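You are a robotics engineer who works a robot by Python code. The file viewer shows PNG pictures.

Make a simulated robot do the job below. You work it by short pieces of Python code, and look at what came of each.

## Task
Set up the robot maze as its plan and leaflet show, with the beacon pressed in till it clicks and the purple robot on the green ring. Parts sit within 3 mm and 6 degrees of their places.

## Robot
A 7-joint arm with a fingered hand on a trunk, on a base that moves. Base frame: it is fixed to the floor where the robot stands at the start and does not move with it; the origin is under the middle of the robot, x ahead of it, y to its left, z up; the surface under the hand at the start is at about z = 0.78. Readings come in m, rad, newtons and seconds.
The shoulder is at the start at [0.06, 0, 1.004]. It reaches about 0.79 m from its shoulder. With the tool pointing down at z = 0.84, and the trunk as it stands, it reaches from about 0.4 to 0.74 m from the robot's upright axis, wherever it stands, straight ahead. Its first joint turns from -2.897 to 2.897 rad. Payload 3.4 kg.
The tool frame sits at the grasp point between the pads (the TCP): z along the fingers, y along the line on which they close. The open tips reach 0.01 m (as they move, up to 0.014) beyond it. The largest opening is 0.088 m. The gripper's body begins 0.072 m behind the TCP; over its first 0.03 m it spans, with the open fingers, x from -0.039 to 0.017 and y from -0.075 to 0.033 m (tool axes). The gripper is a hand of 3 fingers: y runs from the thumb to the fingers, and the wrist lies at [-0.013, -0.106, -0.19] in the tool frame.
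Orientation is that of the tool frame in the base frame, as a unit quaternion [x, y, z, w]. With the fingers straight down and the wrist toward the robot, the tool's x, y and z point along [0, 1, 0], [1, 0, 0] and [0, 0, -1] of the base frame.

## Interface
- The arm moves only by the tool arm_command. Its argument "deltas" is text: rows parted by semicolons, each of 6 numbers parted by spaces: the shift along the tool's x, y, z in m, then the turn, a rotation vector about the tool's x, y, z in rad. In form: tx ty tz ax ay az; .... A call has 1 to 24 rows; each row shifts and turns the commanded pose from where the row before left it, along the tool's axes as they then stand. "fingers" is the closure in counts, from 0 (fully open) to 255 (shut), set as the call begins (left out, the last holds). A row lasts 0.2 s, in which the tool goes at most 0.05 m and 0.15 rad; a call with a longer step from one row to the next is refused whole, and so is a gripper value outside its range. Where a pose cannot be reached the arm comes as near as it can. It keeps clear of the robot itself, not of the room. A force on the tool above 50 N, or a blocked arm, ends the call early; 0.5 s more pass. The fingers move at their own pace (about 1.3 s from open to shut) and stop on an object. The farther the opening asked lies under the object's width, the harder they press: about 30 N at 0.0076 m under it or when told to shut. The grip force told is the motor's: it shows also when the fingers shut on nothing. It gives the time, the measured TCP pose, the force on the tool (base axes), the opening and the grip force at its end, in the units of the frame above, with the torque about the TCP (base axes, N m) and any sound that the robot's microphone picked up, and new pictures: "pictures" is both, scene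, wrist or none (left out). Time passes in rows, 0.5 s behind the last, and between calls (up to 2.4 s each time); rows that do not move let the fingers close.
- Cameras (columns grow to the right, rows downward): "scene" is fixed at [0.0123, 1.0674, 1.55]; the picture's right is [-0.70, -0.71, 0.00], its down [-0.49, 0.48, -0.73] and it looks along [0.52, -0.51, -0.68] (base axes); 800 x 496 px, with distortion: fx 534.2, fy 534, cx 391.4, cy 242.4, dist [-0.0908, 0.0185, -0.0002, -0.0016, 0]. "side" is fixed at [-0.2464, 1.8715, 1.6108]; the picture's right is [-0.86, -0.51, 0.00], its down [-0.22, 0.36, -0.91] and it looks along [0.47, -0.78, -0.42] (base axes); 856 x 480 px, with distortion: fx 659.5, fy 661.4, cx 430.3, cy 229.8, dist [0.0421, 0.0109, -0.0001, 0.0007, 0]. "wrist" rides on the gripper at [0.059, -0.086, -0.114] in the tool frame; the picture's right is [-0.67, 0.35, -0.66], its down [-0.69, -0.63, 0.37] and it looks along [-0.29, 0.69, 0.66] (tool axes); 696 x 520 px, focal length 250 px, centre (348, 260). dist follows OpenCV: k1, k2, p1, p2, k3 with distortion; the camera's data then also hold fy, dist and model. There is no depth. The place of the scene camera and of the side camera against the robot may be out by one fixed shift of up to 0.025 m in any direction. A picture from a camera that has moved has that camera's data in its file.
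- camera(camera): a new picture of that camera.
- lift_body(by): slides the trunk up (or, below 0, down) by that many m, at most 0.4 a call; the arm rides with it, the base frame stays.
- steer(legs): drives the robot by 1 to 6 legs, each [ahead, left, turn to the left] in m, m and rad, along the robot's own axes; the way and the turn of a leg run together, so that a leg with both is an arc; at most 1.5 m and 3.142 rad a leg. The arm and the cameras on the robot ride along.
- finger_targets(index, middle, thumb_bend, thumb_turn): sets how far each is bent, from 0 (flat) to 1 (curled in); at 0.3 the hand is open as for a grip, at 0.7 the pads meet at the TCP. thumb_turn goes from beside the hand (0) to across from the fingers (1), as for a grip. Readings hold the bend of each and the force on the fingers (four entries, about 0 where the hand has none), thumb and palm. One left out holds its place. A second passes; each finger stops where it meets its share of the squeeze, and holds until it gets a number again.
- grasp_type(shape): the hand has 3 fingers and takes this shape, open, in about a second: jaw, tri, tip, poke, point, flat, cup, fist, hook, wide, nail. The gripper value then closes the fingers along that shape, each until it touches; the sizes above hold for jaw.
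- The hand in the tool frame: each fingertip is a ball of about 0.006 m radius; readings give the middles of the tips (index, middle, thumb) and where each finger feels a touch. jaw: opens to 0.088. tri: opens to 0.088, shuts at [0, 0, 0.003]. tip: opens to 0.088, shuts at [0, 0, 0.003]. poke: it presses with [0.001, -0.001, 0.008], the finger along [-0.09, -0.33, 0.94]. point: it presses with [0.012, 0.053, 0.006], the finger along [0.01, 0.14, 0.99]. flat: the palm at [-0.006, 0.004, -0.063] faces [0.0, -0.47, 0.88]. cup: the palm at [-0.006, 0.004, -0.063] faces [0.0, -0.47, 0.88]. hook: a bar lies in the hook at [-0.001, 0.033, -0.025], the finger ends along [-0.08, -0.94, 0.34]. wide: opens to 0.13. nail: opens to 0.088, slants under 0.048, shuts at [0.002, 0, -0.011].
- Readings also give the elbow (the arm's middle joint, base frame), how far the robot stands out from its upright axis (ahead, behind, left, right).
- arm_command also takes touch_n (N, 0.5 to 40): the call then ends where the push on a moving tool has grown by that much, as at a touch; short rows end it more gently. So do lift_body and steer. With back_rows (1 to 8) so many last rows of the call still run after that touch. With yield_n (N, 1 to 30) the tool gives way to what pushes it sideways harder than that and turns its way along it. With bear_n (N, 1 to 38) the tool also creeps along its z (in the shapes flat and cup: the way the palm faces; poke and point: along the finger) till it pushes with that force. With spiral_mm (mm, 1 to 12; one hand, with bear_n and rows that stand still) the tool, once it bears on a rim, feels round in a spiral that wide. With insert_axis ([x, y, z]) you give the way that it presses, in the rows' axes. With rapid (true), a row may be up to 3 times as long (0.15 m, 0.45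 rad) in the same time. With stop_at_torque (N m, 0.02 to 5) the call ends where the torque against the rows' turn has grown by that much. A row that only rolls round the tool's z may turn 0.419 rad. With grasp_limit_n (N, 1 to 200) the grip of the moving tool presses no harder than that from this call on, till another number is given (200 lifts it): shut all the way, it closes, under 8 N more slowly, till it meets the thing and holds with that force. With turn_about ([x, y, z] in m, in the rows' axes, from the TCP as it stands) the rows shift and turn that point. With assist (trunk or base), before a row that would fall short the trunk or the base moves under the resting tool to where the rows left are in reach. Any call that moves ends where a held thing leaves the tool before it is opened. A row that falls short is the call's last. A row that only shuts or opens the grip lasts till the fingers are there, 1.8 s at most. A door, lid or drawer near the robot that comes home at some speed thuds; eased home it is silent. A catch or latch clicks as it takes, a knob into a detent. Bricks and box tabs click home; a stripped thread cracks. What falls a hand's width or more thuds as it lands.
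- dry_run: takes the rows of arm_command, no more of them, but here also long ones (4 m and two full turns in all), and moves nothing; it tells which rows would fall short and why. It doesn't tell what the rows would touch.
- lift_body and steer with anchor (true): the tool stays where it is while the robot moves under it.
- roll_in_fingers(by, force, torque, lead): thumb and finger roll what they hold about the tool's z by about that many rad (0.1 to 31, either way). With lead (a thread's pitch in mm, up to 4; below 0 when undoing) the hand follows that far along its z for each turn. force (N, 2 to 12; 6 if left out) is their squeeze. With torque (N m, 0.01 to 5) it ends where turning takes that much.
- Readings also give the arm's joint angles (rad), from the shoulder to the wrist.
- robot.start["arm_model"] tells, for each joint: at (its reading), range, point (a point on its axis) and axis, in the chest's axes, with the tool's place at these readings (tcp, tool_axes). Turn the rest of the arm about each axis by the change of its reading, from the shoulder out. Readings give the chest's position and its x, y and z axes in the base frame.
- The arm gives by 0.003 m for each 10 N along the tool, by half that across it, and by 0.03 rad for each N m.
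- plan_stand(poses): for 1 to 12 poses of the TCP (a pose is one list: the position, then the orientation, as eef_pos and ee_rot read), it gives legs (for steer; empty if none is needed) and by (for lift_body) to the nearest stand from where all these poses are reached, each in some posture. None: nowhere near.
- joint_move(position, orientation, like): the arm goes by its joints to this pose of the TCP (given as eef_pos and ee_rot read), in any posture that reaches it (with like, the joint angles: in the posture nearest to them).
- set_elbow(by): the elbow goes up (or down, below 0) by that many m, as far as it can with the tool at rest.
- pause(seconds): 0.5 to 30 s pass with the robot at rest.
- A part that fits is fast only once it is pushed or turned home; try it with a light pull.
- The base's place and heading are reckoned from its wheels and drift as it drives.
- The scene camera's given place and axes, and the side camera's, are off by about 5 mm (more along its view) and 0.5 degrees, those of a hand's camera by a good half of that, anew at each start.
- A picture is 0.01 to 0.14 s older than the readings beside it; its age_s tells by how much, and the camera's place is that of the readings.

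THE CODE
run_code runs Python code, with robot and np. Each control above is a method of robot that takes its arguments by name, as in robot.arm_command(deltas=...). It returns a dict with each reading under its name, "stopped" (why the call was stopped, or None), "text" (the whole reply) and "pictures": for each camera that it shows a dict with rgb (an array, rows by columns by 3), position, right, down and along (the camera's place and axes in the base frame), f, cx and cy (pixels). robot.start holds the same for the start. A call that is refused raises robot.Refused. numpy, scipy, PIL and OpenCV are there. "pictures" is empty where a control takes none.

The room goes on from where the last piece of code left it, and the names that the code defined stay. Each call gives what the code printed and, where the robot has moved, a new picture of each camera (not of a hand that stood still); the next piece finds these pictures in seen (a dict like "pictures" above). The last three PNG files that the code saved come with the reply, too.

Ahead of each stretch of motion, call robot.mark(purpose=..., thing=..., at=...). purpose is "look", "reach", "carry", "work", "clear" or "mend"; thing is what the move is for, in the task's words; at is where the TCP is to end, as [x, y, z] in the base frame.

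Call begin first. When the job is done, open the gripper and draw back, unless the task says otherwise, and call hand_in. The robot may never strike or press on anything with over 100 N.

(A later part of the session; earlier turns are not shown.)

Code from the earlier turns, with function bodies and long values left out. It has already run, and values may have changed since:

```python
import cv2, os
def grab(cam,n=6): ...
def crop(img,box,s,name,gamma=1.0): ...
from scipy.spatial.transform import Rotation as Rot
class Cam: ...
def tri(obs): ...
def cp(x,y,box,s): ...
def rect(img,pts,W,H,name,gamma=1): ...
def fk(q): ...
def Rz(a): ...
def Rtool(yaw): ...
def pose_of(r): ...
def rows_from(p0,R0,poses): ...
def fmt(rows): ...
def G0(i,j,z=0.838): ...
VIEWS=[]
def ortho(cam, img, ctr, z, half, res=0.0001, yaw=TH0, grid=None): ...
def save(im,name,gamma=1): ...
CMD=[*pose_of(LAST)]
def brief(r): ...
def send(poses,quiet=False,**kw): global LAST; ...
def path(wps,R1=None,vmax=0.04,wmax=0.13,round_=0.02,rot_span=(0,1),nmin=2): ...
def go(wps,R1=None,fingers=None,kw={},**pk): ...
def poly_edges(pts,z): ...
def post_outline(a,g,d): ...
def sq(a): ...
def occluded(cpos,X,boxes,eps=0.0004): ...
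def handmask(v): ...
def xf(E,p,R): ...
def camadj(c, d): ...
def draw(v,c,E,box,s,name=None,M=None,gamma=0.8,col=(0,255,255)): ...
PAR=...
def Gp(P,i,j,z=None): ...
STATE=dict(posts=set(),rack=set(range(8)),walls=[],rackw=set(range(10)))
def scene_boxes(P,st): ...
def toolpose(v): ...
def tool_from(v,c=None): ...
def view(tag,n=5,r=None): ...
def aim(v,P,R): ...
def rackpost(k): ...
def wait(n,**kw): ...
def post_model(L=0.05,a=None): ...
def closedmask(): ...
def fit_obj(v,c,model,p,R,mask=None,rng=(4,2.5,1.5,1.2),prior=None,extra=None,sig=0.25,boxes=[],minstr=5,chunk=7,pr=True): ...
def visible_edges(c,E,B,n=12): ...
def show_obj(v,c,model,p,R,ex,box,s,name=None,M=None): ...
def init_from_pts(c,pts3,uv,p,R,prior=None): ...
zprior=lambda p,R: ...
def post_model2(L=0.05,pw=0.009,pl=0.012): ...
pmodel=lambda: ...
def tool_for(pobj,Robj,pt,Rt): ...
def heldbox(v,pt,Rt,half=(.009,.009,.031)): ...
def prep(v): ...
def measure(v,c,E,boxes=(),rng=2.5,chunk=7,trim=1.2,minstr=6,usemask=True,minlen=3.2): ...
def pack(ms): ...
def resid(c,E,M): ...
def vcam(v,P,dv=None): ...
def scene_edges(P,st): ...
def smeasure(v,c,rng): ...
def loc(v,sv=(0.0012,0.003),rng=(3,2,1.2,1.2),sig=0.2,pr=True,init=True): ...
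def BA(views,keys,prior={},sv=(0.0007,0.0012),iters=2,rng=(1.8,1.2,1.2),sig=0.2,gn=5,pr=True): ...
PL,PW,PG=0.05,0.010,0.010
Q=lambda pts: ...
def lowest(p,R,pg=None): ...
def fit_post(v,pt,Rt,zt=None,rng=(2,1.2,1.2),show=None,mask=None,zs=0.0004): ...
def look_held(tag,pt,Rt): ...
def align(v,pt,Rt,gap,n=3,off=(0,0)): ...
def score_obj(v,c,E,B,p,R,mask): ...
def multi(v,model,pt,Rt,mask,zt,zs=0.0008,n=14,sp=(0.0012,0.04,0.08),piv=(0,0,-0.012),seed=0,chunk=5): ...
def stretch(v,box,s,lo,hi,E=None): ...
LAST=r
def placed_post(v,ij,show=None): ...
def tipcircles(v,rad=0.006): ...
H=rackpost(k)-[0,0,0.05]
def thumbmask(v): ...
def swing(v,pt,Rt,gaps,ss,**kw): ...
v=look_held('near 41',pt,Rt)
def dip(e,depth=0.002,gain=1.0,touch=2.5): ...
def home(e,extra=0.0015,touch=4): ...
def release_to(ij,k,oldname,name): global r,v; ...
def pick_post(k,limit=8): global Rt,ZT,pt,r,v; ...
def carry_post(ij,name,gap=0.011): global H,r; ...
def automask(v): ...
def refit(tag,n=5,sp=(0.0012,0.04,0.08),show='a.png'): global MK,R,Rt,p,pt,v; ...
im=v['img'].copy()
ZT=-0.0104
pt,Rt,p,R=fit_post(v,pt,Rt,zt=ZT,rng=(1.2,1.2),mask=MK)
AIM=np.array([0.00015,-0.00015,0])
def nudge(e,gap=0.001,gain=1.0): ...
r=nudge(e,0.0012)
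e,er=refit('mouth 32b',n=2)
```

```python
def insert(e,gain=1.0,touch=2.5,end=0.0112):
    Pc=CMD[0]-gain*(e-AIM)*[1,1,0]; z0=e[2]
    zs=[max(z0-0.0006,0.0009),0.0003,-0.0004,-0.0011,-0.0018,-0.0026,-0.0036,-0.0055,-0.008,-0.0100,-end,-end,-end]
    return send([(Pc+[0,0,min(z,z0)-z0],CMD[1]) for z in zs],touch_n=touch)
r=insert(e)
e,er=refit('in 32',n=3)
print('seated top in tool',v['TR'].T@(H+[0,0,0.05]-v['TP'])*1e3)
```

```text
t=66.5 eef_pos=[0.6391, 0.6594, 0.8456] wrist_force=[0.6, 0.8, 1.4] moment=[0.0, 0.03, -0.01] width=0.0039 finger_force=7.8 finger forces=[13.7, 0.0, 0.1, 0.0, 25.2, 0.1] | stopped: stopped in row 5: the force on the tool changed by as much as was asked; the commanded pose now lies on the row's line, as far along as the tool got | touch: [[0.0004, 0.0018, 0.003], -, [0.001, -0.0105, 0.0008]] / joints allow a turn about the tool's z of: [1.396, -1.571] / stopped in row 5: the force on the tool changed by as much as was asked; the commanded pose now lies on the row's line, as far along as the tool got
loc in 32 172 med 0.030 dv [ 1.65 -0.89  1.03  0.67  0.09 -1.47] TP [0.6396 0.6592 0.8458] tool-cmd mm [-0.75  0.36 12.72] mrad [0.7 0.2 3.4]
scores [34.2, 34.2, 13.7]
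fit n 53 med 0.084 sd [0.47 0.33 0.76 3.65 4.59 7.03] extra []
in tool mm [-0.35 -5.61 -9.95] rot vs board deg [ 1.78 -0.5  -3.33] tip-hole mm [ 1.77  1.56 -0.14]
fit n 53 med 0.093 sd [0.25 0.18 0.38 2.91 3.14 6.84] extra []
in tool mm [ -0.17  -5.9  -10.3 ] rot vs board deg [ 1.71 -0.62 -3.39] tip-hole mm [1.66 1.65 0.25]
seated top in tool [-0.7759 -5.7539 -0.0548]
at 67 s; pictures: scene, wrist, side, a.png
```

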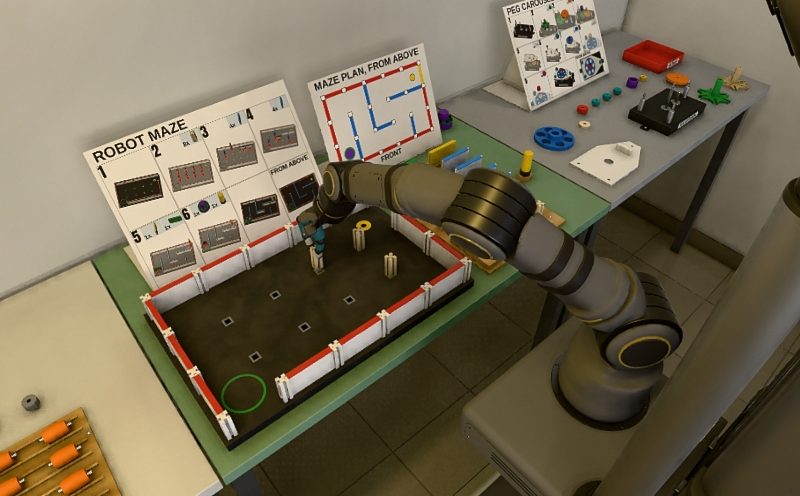

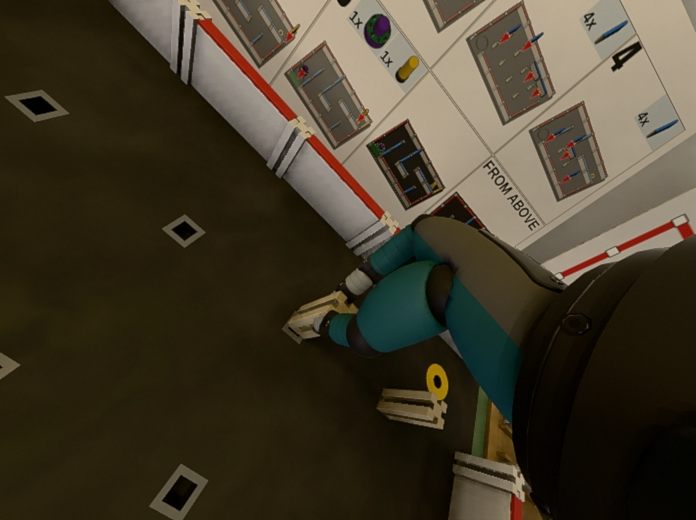

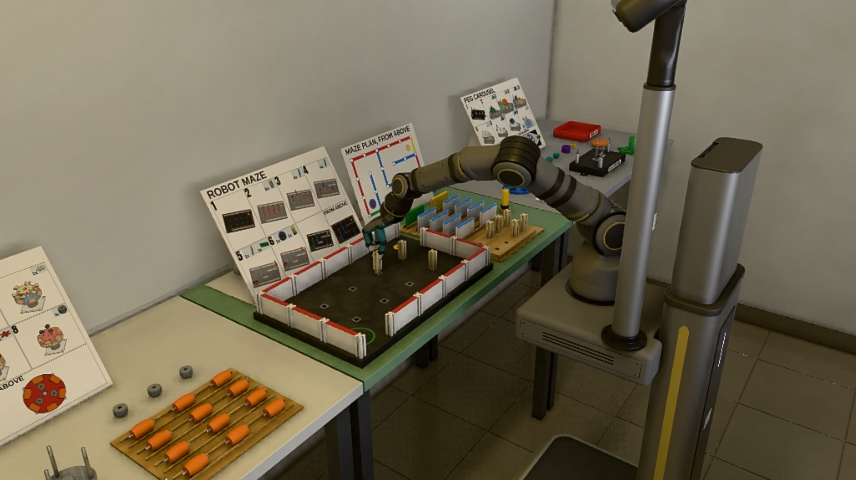

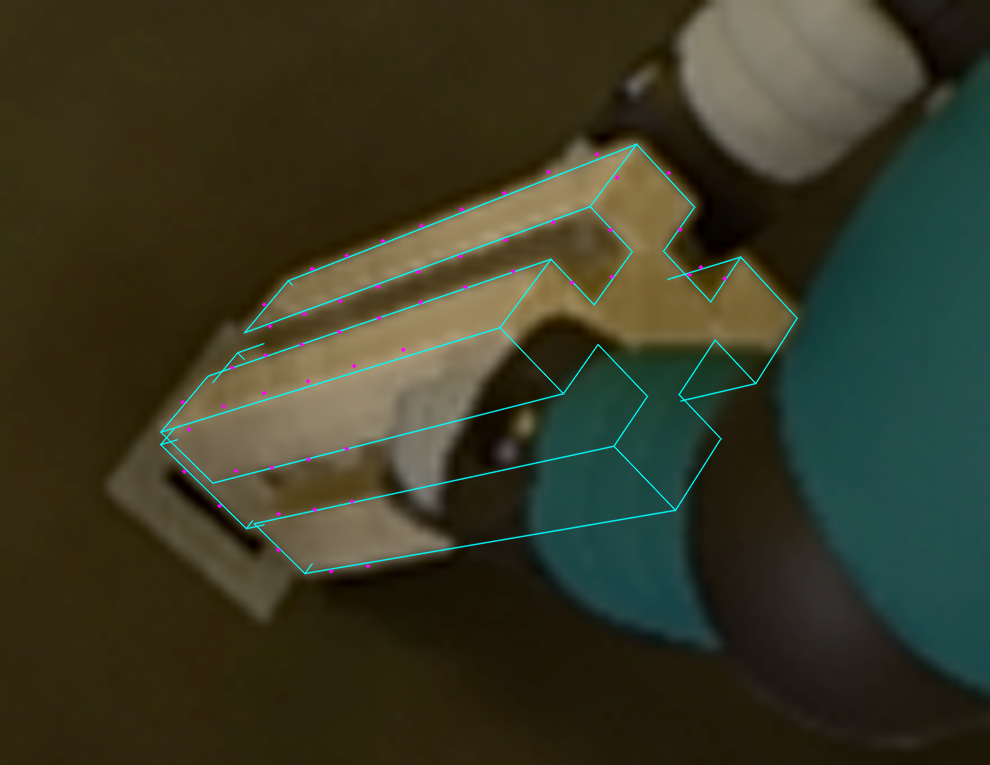

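```python
CMD[0]=CMD[0]+[0,0,0.0114]; v['cmd']=(CMD[0].copy(),CMD[1].copy())
LEAN=np.radians(3.3)
def Rlean(d,a=LEAN):
    Rb=Rz(PAR['bth']); return Rot.from_rotvec(np.cross([0,0,1],Rb@np.r_[d,0])*a).as_matrix()@Rb
def swing(v,pt,Rt,gaps,ss,d,**kw):
    p,R=v['TP']+v['TR']@pt,v['TR']@Rt; ps=[]
    rv=Rot.from_matrix(Rlean(d)@R.T).as_rotvec(); tip=p+R@[0,0,-PL-PG]; T=H+AIM-Rz(PAR['bth'])@np.r_[d,0]*0.001
    for s,dz in zip(ss,gaps):
        Ro=Rot.from_rotvec(rv*s).as_matrix()@R; tp=tip+(T-tip)*s; tp[2]=H[2]+dz
        ps.append(aim(v,*tool_for(tp+Ro@[0,0,PL+PG],Ro,pt,Rt)))
    return send(ps,**kw)
D=np.array([-1.,-1.])
r=swing(v,pt,Rt,[.002,.0028,.0025,.002],[.1,.6,1,1],D)
e,er=refit('lean 32',n=4)
```

```text
t=67.7 eef_pos=[0.6369, 0.6592, 0.8482] wrist_force=[-0.8, -0.6, -0.4] moment=[0.0, 0.0, -0.01] width=0.0001 finger_force=8.3 finger forces=[13.3, 0.1, 0.1, 0.1, 30.9, 0.0] | stopped: None | touch: [[0.0014, 0.0012, 0.0016], -, [0.0015, -0.0109, 0.0001]] / joints allow a turn about the tool's z of: [1.396, -1.571]
loc lean 32 170 med 0.032 dv [-0.85 -0.77 -0.02  0.59  1.89 -2.12] TP [0.6371 0.6587 0.8481] tool-cmd mm [-0.34  1.53  1.8 ] mrad [-0.7 -3.  -0.7]
scores [34.3, 34.3, 26.6, 11.2]
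fit n 50 med 0.091 sd [0.59 0.32 0.82 3.57 5.19 6.7 ] extra []
in tool mm [-0.29 -6.44 -9.1 ] rot vs board deg [ 2.01 -5.68  4.4 ] tip-hole mm [3.12 1.12 1.42]
fit n 50 med 0.104 sd [0.29 0.17 0.38 2.94 3.32 6.3 ] extra []
in tool mm [  0.23  -7.28 -10.16] rot vs board deg [ 1.83 -6.02  4.25] tip-hole mm [2.7  1.34 2.59]
at 68 s; pictures: scene, wrist, side, a.png
```

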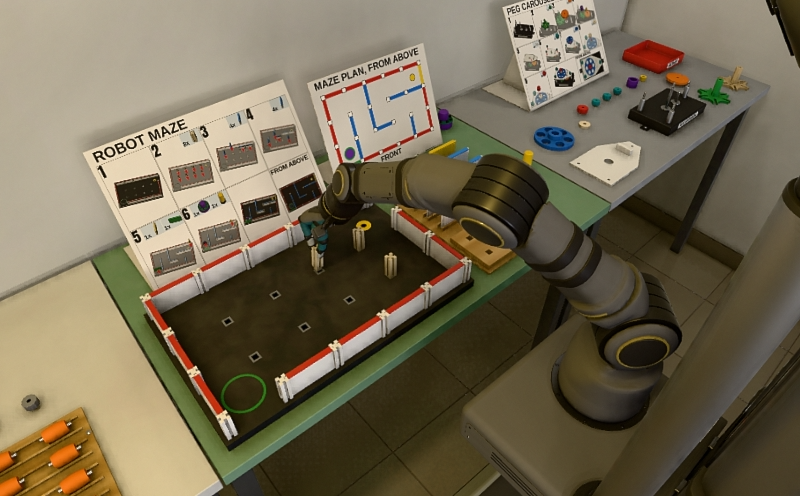

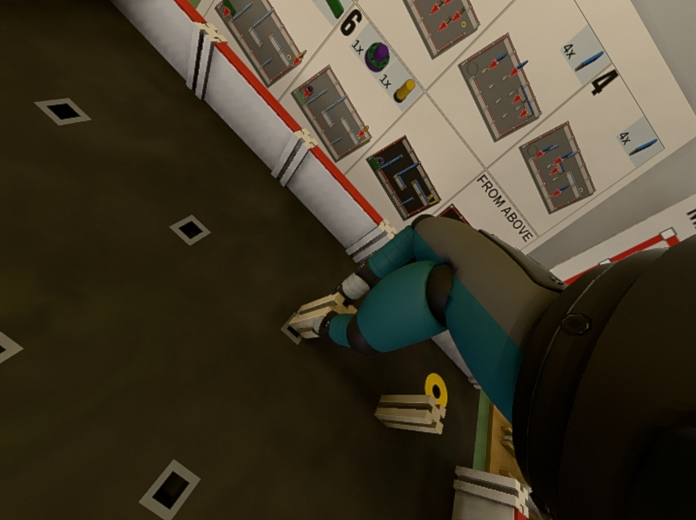

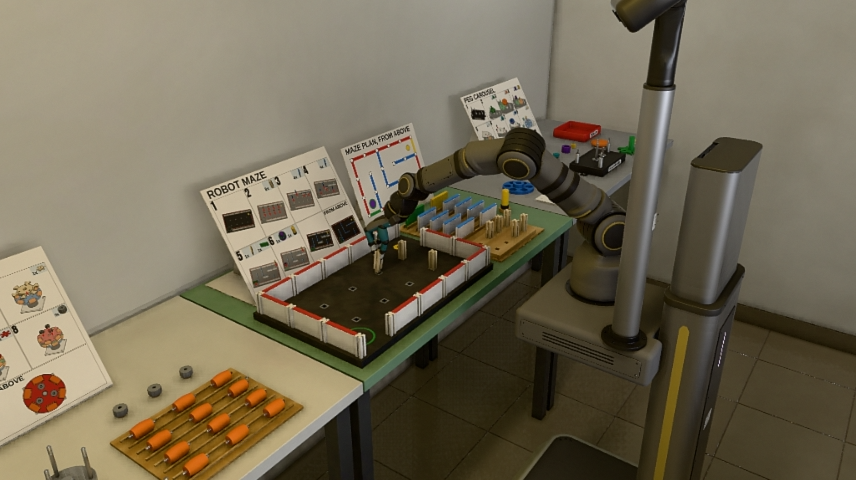

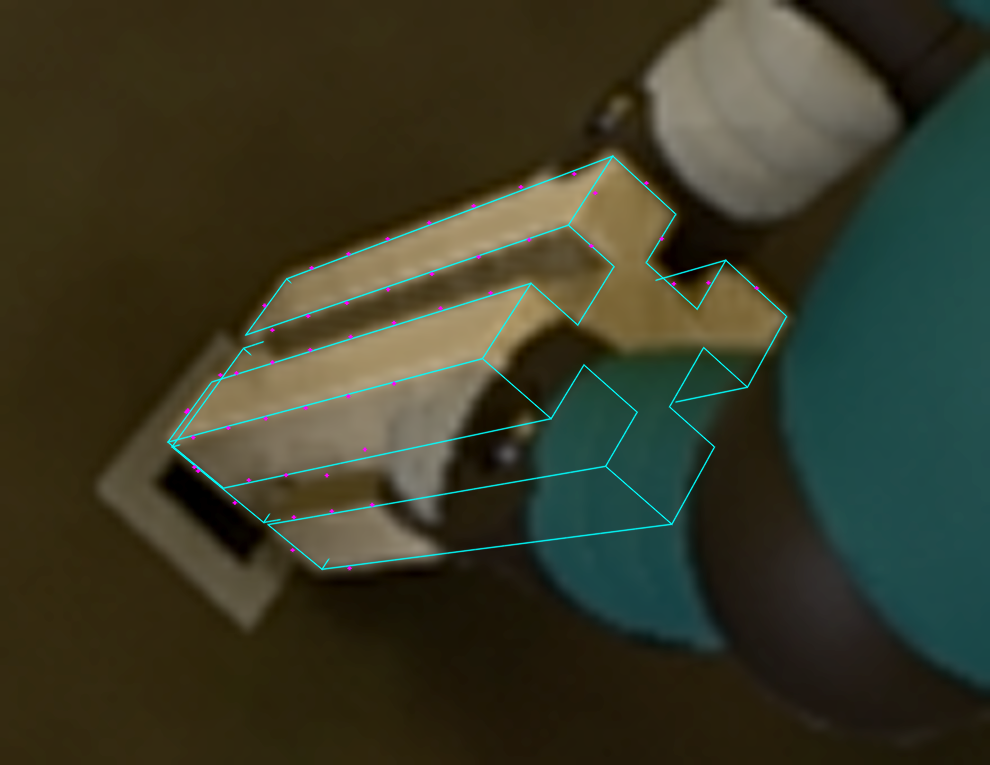

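```python
r=swing(v,pt,Rt,[.0025,.0022,.0018],[.5,1,1],D); print(r['fingertips'])
e,er=refit('lean 32b',n=4)
```

```text
t=69.0 eef_pos=[0.6368, 0.6572, 0.8475] wrist_force=[-0.7, 0.1, 0.0] moment=[0.03, 0.03, 0.01] width=0.0001 finger_force=7.6 finger forces=[14.3, 0.1, 0.0, 0.0, 31.1, 0.0] | stopped: None | touch: [[0.0007, 0.0011, 0.0004], -, [0.0002, -0.0122, -0.0006]] / joints allow a turn about the tool's z of: [1.396, -1.571]
[[0.0025, 0.0009, 0.0026], [-0.0072, -0.0025, -0.0495], [0.001, -0.0114, 0.0029]]
loc lean 32b 176 med 0.037 dv [ 1.29 -0.62  0.66 -0.14  0.46  0.92] TP [0.6375 0.6556 0.8473] tool-cmd mm [-0.56  0.24  1.91] mrad [-0.7 -1.9  4.1]
scores [28.6, 28.6, 24.7, 8.3]
fit n 43 med 0.069 sd [0.59 0.39 0.97 4.33 5.04 7.07] extra []
in tool mm [-0.36 -7.06 -8.5 ] rot vs board deg [ 2.44 -5.1  -0.63] tip-hole mm [ 2.67 -1.61  0.28]
fit n 41 med 0.106 sd [0.27 0.19 0.42 3.28 3.28 6.94] extra []
in tool mm [  0.45  -8.35 -10.2 ] rot vs board deg [ 2.13 -5.53 -0.78] tip-hole mm [ 2.05 -1.27  2.2 ]
at 69 s; pictures: scene, wrist, side, a.png
```

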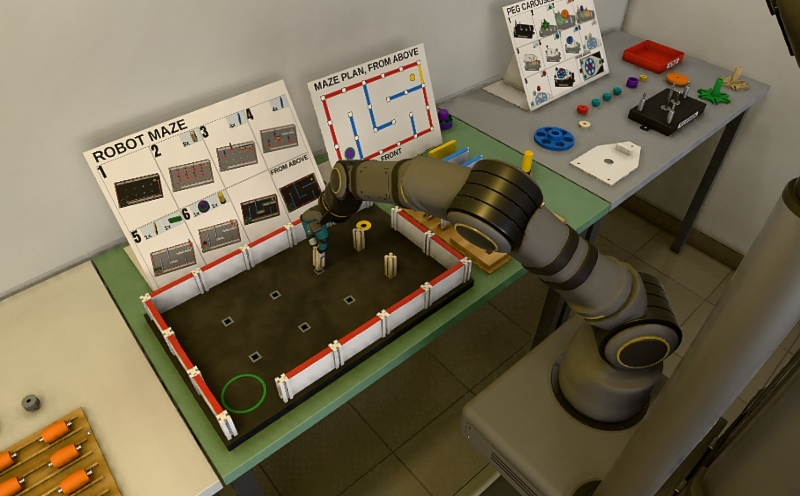

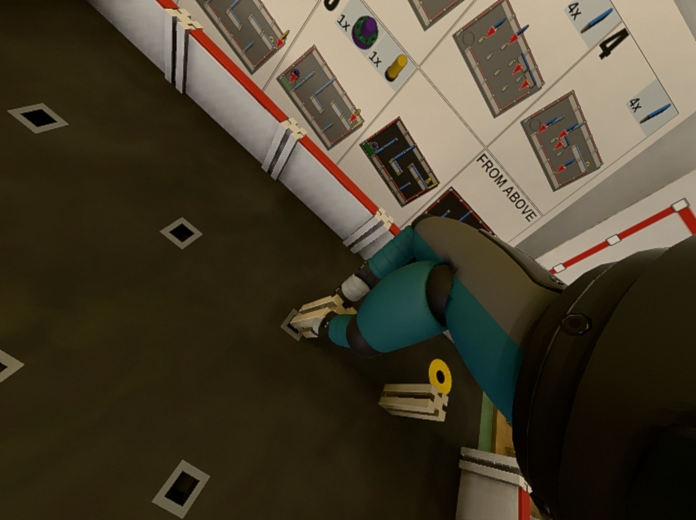

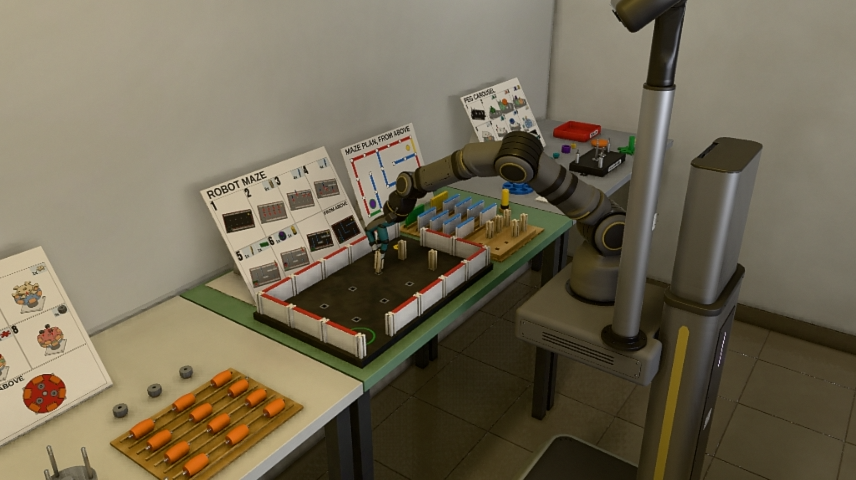

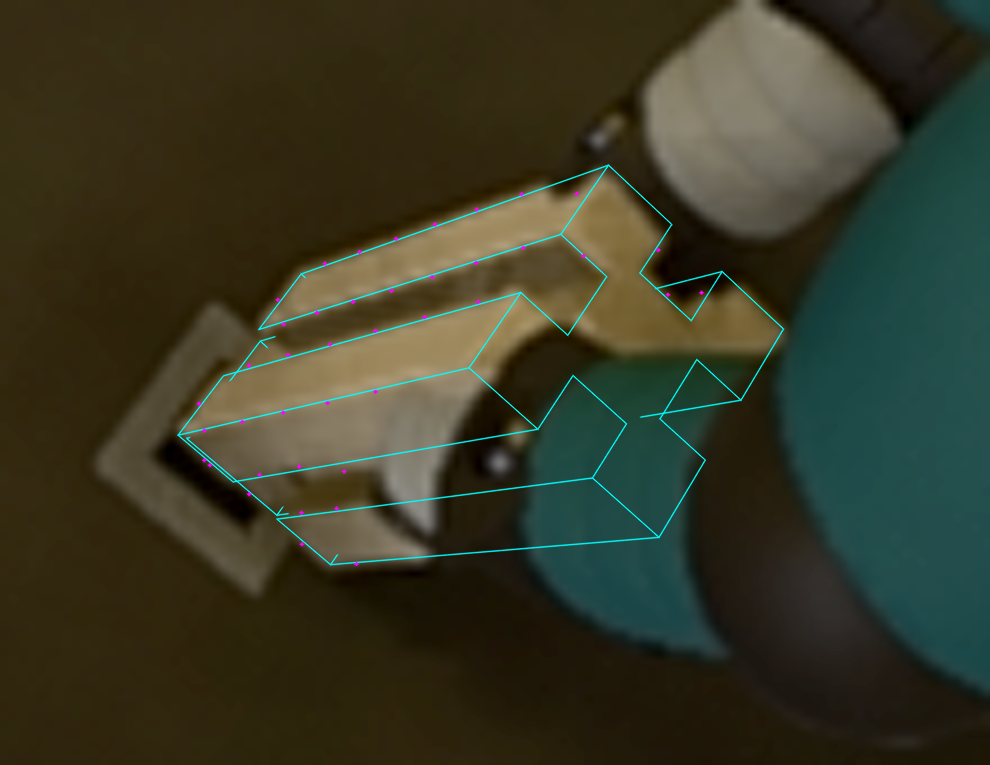

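```python
ZT=-0.009
pt,Rt,p,R=fit_post(v,pt,Rt,zt=ZT,rng=(1.2,1.2),mask=MK,zs=0.0002); e=p+R@[0,0,-PL-PG]-H
def dipslide(e,d,touch=4,start=0.0011,end=0.0012,zend=-0.0028):
    Rb=Rz(PAR['bth']); dd=Rb@np.r_[d,0]; B=CMD[0]-e+AIM
    S_=-dd*start; E_=dd*end; lat=np.linalg.norm((S_+AIM-e)[:2])
    pts=[]
    if lat>0.0015: pts.append(np.r_[((e-AIM)[:2]+S_[:2])/2,max(e[2],0.0016)])
    pts+=[S_+[0,0,0.0014],S_+[0,0,0.0003],S_+[0,0,-0.0007]]
    pts+=[S_+(E_-S_)*s+[0,0,z] for s,z in ((.25,-0.001),(.5,-0.0013),(.75,-0.0016),(1,-0.002),(1,zend),(1,zend),(1,zend))]
    return send([(B+q,CMD[1]) for q in pts],touch_n=touch)
r=dipslide(e,D); print(r['fingertips'])
e,er=refit('slide 32',n=8)
```

```text
fit n 43 med 0.079 sd [0.17 0.13 0.22 3.02 2.82 6.51] extra []
in tool mm [-0.12 -7.44 -8.98] rot vs board deg [ 2.34 -5.24 -0.71] tip-hole mm [ 2.5  -1.51  0.82]
t=71.5 eef_pos=[0.6344, 0.6577, 0.8437] wrist_force=[1.4, 0.1, 3.9] moment=[0.03, -0.06, 0.07] width=0.0001 finger_force=8.1 finger forces=[14.7, 0.0, 0.0, 0.1, 30.8, 0.0] | stopped: None | mean force: [1.71, 0.44, 3.07] / touch: [[-0.0006, 0.0027, 0.0028], -, [0.0013, -0.0121, 0.0006]] / joints allow a turn about the tool's z of: [1.396, -1.571]
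[[0.0025, 0.0009, 0.0026], [-0.0072, -0.0025, -0.0495], [0.0016, -0.0106, 0.0032]]
loc slide 32 180 med 0.033 dv [ 0.89 -0.41 -0.56 -0.43  2.46 -0.85] TP [0.6348 0.6566 0.8449] tool-cmd mm [0.44 0.98 3.11] mrad [-0.5 -5.8  4.3]
scores [26.6, 26.6, 26.6, 26.6, 26.6, 26.6]
fit n 43 med 0.084 sd [0.65 0.43 1.07 4.89 5.35 8.19] extra []
in tool mm [-0.28 -7.28 -9.09] rot vs board deg [ 3.16 -5.83 -1.89] tip-hole mm [ 0.63  0.09 -1.44]
fit n 43 med 0.089 sd [0.28 0.19 0.41 3.49 3.54 7.81] extra []
in tool mm [-0.32 -7.22 -9.01] rot vs board deg [ 3.17 -5.81 -1.88] tip-hole mm [ 0.66  0.08 -1.53]
at 72 s; pictures: scene, wrist, side, a.png
```

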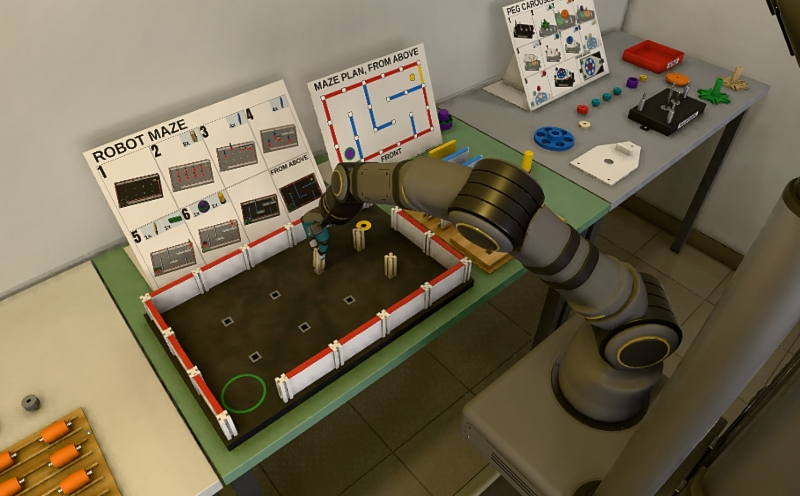

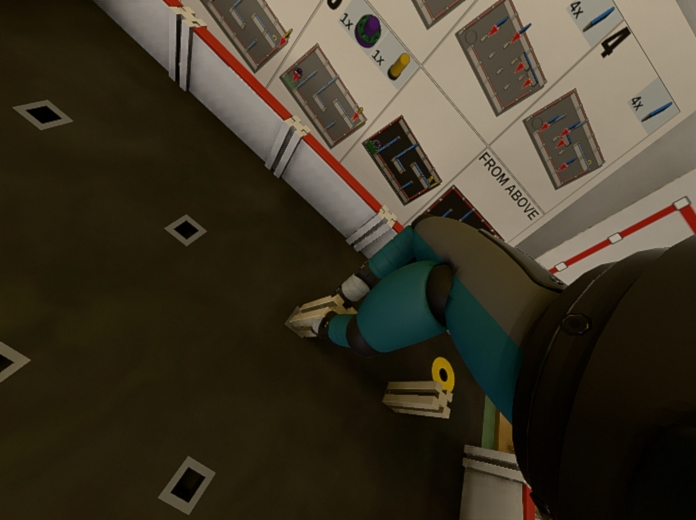

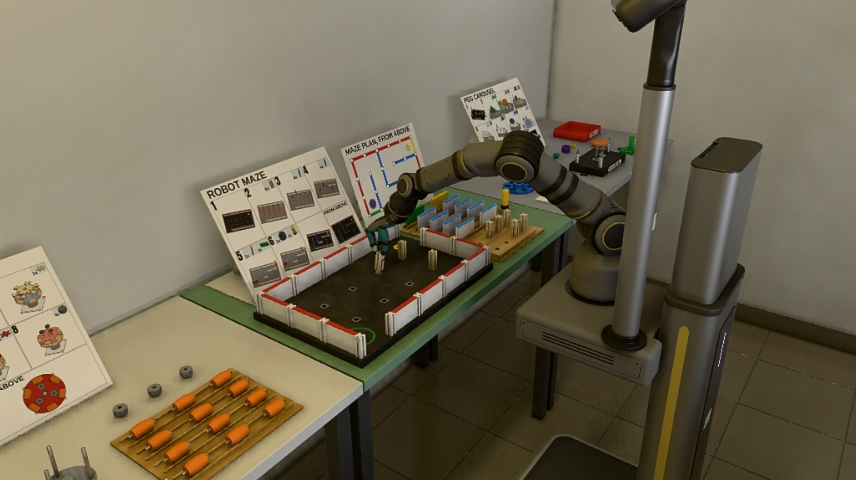

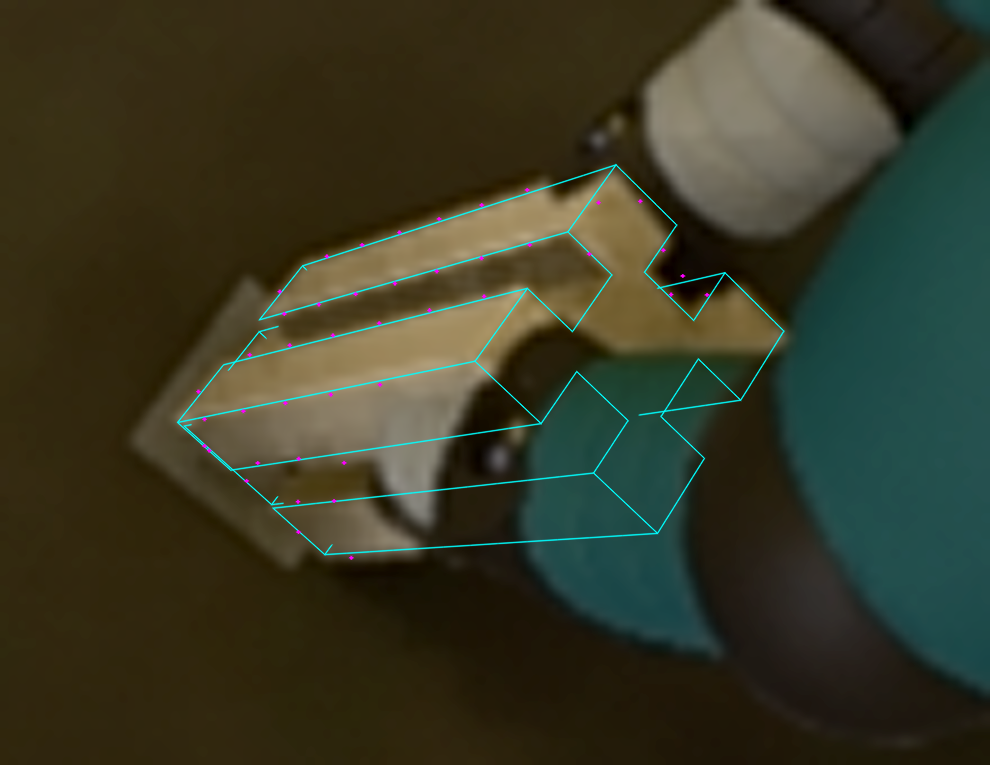

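```python
def about(P,R,piv,rv):
    Q=Rot.from_rotvec(rv).as_matrix(); return piv+Q@(P-piv),Q@R
piv=CMD[0]+(p+R@[0,0,-PL-PG]-v['TP']); P1,R1=CMD[0].copy(),CMD[1].copy(); ps=[]
for s,dy,dz in ((.15,-.0004,.0006),(.4,-.0009,.0006),(.7,-.0012,.0003),(1,-.0012,0),(1,-.0012,-.0003),(1,-.0012,-.0003),(1,-.0012,-.0003)):
    P_,R_=about(P1,R1,piv,np.radians([-1.0,3.5,1.8])*s); ps.append((P_+[0,dy,dz],R_))
r=send(ps,touch_n=3); print(r['fingertips'])
e,er=refit('slide 32b',n=8)
```

```text
t=73.1 eef_pos=[0.6376, 0.658, 0.8435] wrist_force=[0.7, 0.4, -0.3] moment=[-0.02, -0.01, 0.0] width=0.0001 finger_force=8.3 finger forces=[19.4, 0.0, 0.0, 0.0, 31.5, 0.0] | stopped: None | mean force: [0.97, 0.08, -0.13] / touch: [[0.0003, 0.0038, 0.0016], -, [0.0023, -0.0112, -0.0003]] / joints allow a turn about the tool's z of: [1.222, -1.396]
[[0.002, 0.0028, 0.0033], [-0.0072, -0.0025, -0.0495], [0.0019, -0.0115, 0.003]]
loc slide 32b 178 med 0.029 dv [ 0.6  -0.92  0.77  1.43  0.91 -0.36] TP [0.6376 0.6566 0.8431] tool-cmd mm [0.1  1.28 1.68] mrad [ 0.9 -3.6  2.1]
scores [27.2, 27.2, 27.2, 27.2, 26.9, 18.3]
fit n 44 med 0.077 sd [0.62 0.43 1.13 4.87 5.72 7.87] extra []
in tool mm [-0.37 -5.53 -7.93] rot vs board deg [ 2.51 -1.27 -1.15] tip-hole mm [ 0.82 -0.48 -4.61]
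fit n 43 med 0.084 sd [0.26 0.19 0.43 3.28 3.44 7.95] extra []
in tool mm [ 0.12 -6.29 -8.88] rot vs board deg [ 2.29 -1.54 -1.25] tip-hole mm [ 0.51 -0.31 -3.5 ]
at 73 s; pictures: scene, wrist, side, a.png
```

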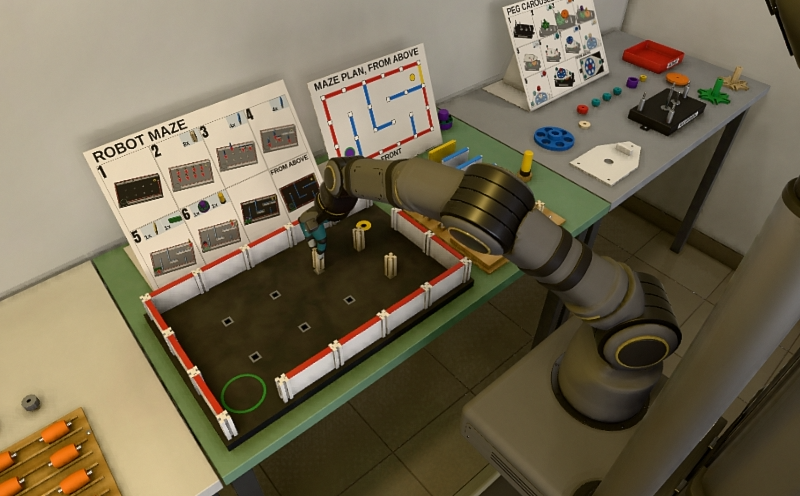

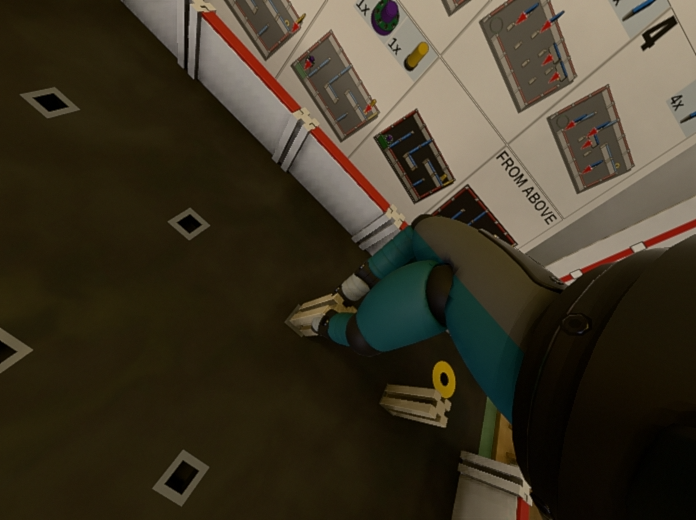

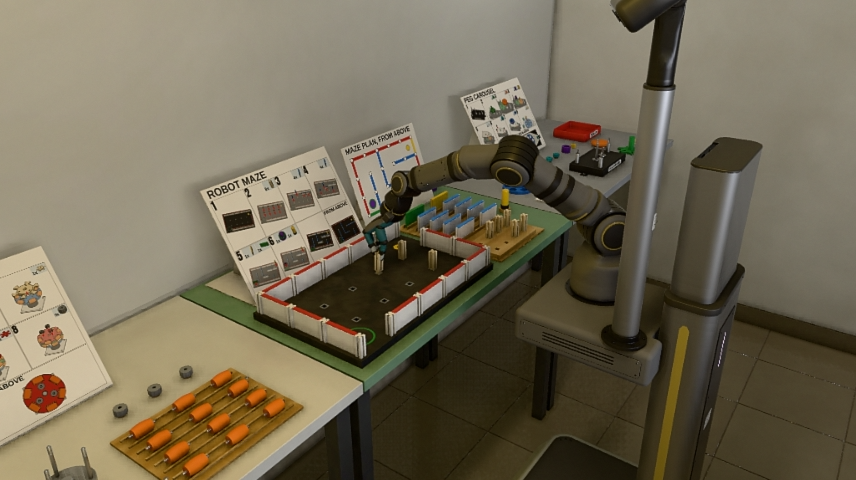

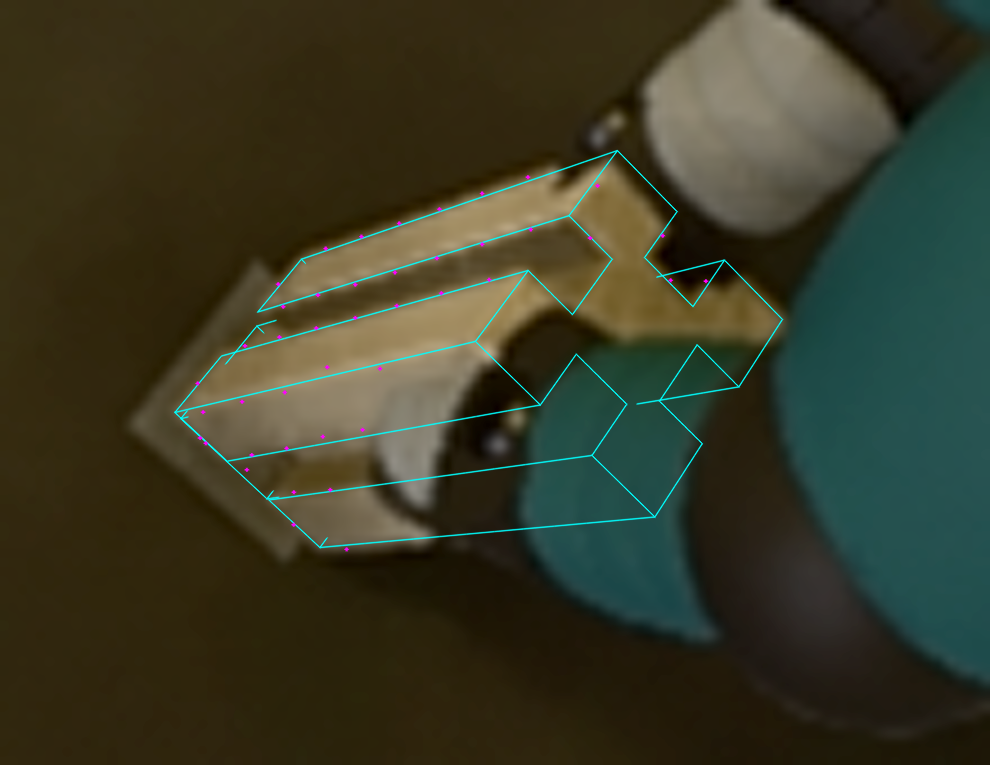

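```python
def home(e,er,extra=0.002,touch=4):
    P1,R1=CMD[0].copy(),CMD[1].copy(); Dz=PG+e[2]+extra
    piv=P1+(p+R@[0,0,-PL-PG]-v['TP']); ps=[]
    for s,w in ((0.12,.35),(0.38,.8),(0.66,1),(0.86,1),(0.95,1),(1,1),(1,1),(1,1)):
        P_,R_=about(P1,R1,piv,-er*w); ps.append((P_-[0,0,Dz*s],R_))
    return send(ps,touch_n=touch)
r=home(e,er)
e,er=refit('home 32',n=4)
print('seated top in tool',v['TR'].T@(H+[0,0,0.05]-v['TP'])*1e3)
```

```text
t=74.9 eef_pos=[0.6392, 0.659, 0.836] wrist_force=[2.7, -0.5, 0.2] moment=[-0.04, -0.09, 0.04] width=0.0001 finger_force=7.9 finger forces=[19.7, 0.0, 0.0, 0.1, 31.8, 0.0] | stopped: None | mean force: [1.25, -0.67, 0.46] / touch: [[0.001, 0.0027, 0.0022], -, [0.0019, -0.0103, -0.0004]] / joints allow a turn about the tool's z of: [1.222, -1.396]
loc home 32 173 med 0.029 dv [-0.56  0.33 -0.69  1.33 -0.03  0.35] TP [0.6387 0.6591 0.8355] tool-cmd mm [-0.14  1.66  2.64] mrad [-1.8 -5.2 -2.8]
scores [27.3, 27.3, 27.1, 9.4]
fit n 46 med 0.091 sd [0.62 0.47 1.16 4.87 6.27 7.6 ] extra []
in tool mm [-0.22 -5.11 -7.91] rot vs board deg [-0.21  0.95 -0.12] tip-hole mm [  0.24  -0.4  -12.22]
fit n 44 med 0.086 sd [0.25 0.2  0.42 3.31 3.6  7.57] extra []
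in tool mm [ 0.27 -5.9  -8.87] rot vs board deg [-0.42  0.63 -0.32] tip-hole mm [ -0.02  -0.17 -11.12]
seated top in tool [ 0.0446 -6.7331 -9.8706]
at 75 s; pictures: scene, wrist, side, a.png
```

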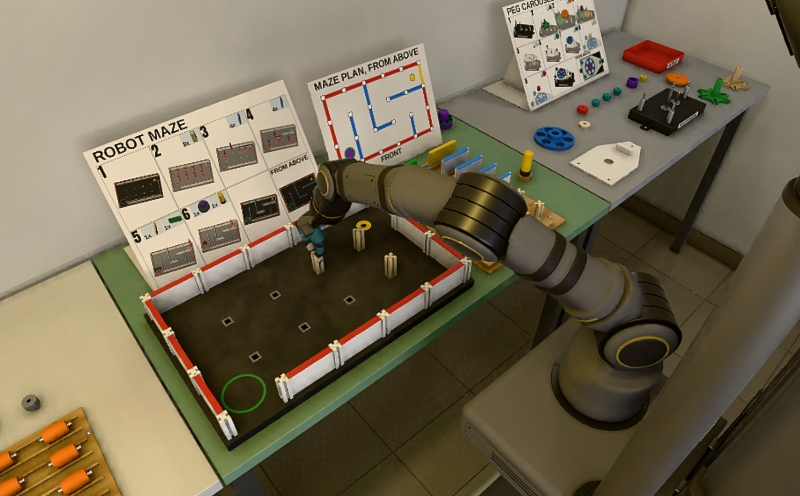

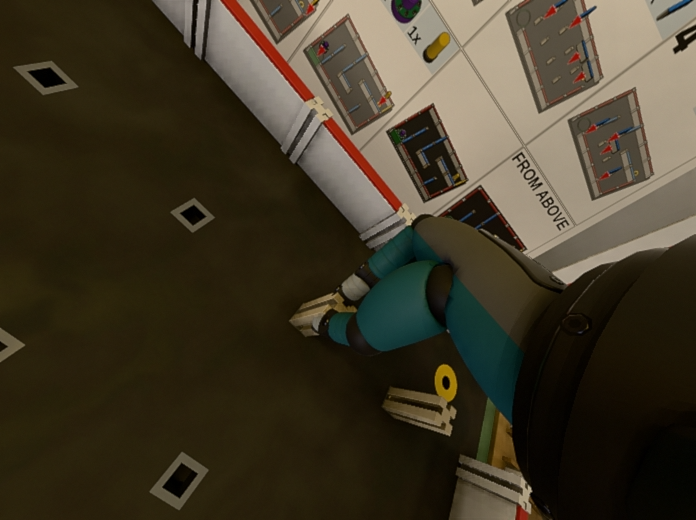

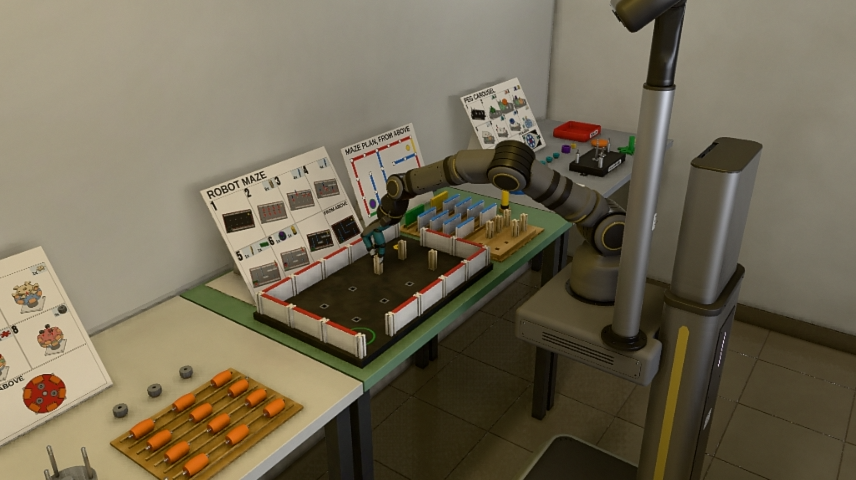

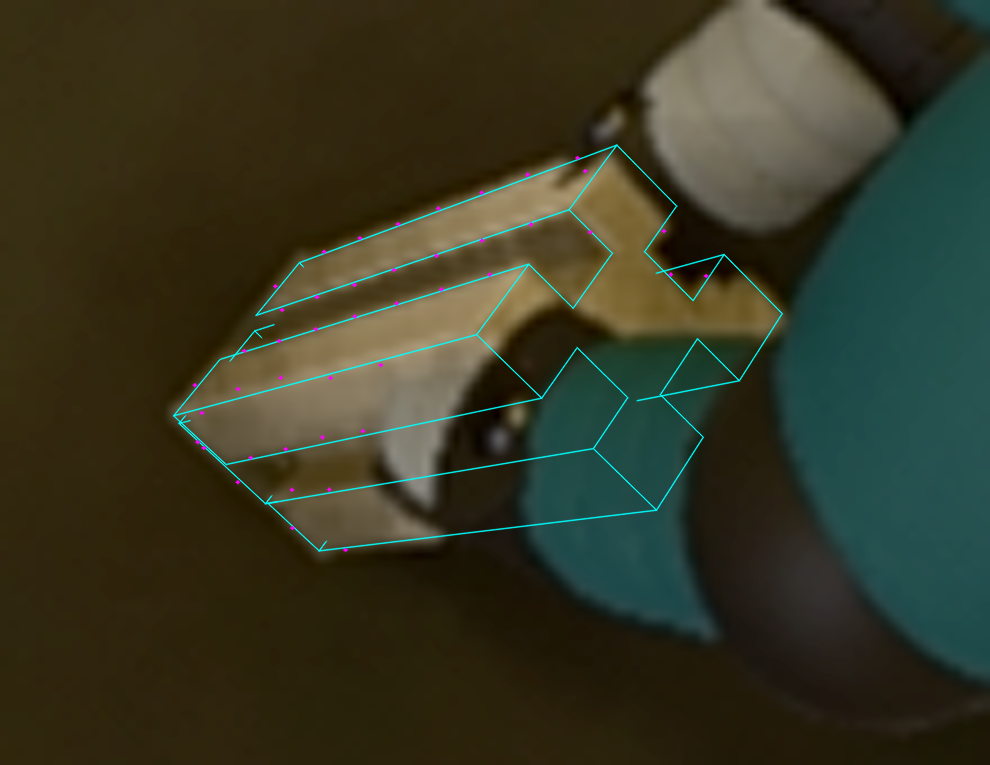

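```python
GOFF=np.array([-0.0012,0.0,-0.009])
def pick_post(k,count=237):
    global v,r,pt,Rt,ZT,MK
    Rg=Rtool(PAR['bth']); Pg=rackpost(k)-Rg@GOFF
    Pc,Rc=aim(v,Pg,Rg)
    r=go([Pc],Rc,vmax=0.012)
    v=view('at r%d'%k); loc(v); q=v['TR'].T@(rackpost(k)-v['TP']); print('post in tool',q*1e3)
    d=v['TR']@((q-GOFF)*[1,1,0]); assert np.linalg.norm(d)<0.004
    r=send([(CMD[0]+0.8*d,CMD[1])]*4,fingers=count,grasp_limit_n=200)
    STATE['rack'].discard(k); print(r['fingertips'])
    pt,Rt=GOFF.copy(),v['TR'].T@Rz(PAR['bth']); ZT=q[2]-0.0005
    v=look_held('grip r%d'%k,pt,Rt); MK=automask(v)
    pt,Rt=multi(v,lambda:post_model(),pt,Rt,MK,q[2]-0.0003,n=8)
    print('in hand',np.round(pt*1e3,2),np.round(np.degrees(Rot.from_matrix(v['TR']@Rt@Rz(PAR['bth']).T).as_rotvec()),2))
    show_obj(v,vcam(v,PAR),lambda:post_model(),v['TP']+v['TR']@pt,v['TR']@Rt,[],(270,275,380,360),9,'a.png')
placed_post(VIEWS[-1],(4,2))
release_to((3,2),1,'third post','fourth post'); print(r['joint angles'])
pick_post(1)
```

```text
post (4, 2) n 96 top off mm [ 0.5  -1.45 -0.89] rot [0.21 0.09 0.5 ]
t=80.6 eef_pos=[0.4795, 0.3268, 0.8608] wrist_force=[-0.2, 0.3, -0.4] moment=[-0.02, -0.02, -0.01] width=0.0312 finger_force=0.1 finger forces=[0.0, 0.0, 0.0, 0.0, 0.1, 0.1] | stopped: None | joints allow a turn about the tool's z of: [3.665, -2.967]
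loc above r1 193 med 0.070 dv [ 1.08  0.48  0.77  0.73 -0.9   1.11] TP [0.4798 0.3259 0.8612] tool-cmd mm [-2.22 -0.48  2.02] mrad [ 3.6 -2.4  3.7]
[-0.131, 0.38, -0.787, 2.072, 1.318, 0.609, -1.627]
t=82.0 eef_pos=[0.4835, 0.3275, 0.8364] wrist_force=[-0.1, 0.0, 0.8] moment=[0.0, 0.02, 0.0] width=0.0312 finger_force=0.1 finger forces=[0.1, 0.1, 0.0, 0.0, 0.0, 0.1] | stopped: None | joints allow a turn about the tool's z of: [0.524, -2.967]
loc at r1 192 med 0.100 dv [ 0.17 -0.44 -0.27 -0.92  1.55 -0.38] TP [0.4831 0.3273 0.8362] tool-cmd mm [-0.1   0.35  1.06] mrad [ 1.7 -0.4  0.8]
post in tool [-2.2295 -2.0532 -9.949 ]
t=83.4 eef_pos=[0.4827, 0.3258, 0.8356] wrist_force=[0.8, -0.1, -0.5] moment=[0.0, -0.03, 0.0] width=0.0105 finger_force=10.5 finger forces=[11.4, 0.0, 0.0, 0.1, 16.6, 0.0] | stopped: None | mean force: [0.24, -0.04, 0.24] / touch: [[0.0, 0.0075, 0.004], -, [0.0001, -0.0071, 0.0011]] / joints allow a turn about the tool's z of: [0.524, -2.967]
[[0.0014, 0.0083, 0.0017], [-0.0068, -0.0033, -0.0461], [-0.0001, -0.009, 0.0006]]
loc grip r1 183 med 0.103 dv [-0.21 -0.15 -0.67  0.76  0.21 -0.48] TP [0.4817 0.3266 0.8358] tool-cmd mm [0.18 0.4  0.68] mrad [ 2.1 -0.9  0.8]
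scores [38.7, 38.7, 38.7, 38.7, 38.7, 38.7]
in hand [ -1.2    0.01 -10.6 ] [-1.09  0.47  6.45]
at 83 s; pictures: scene, wrist, side, a.png
```

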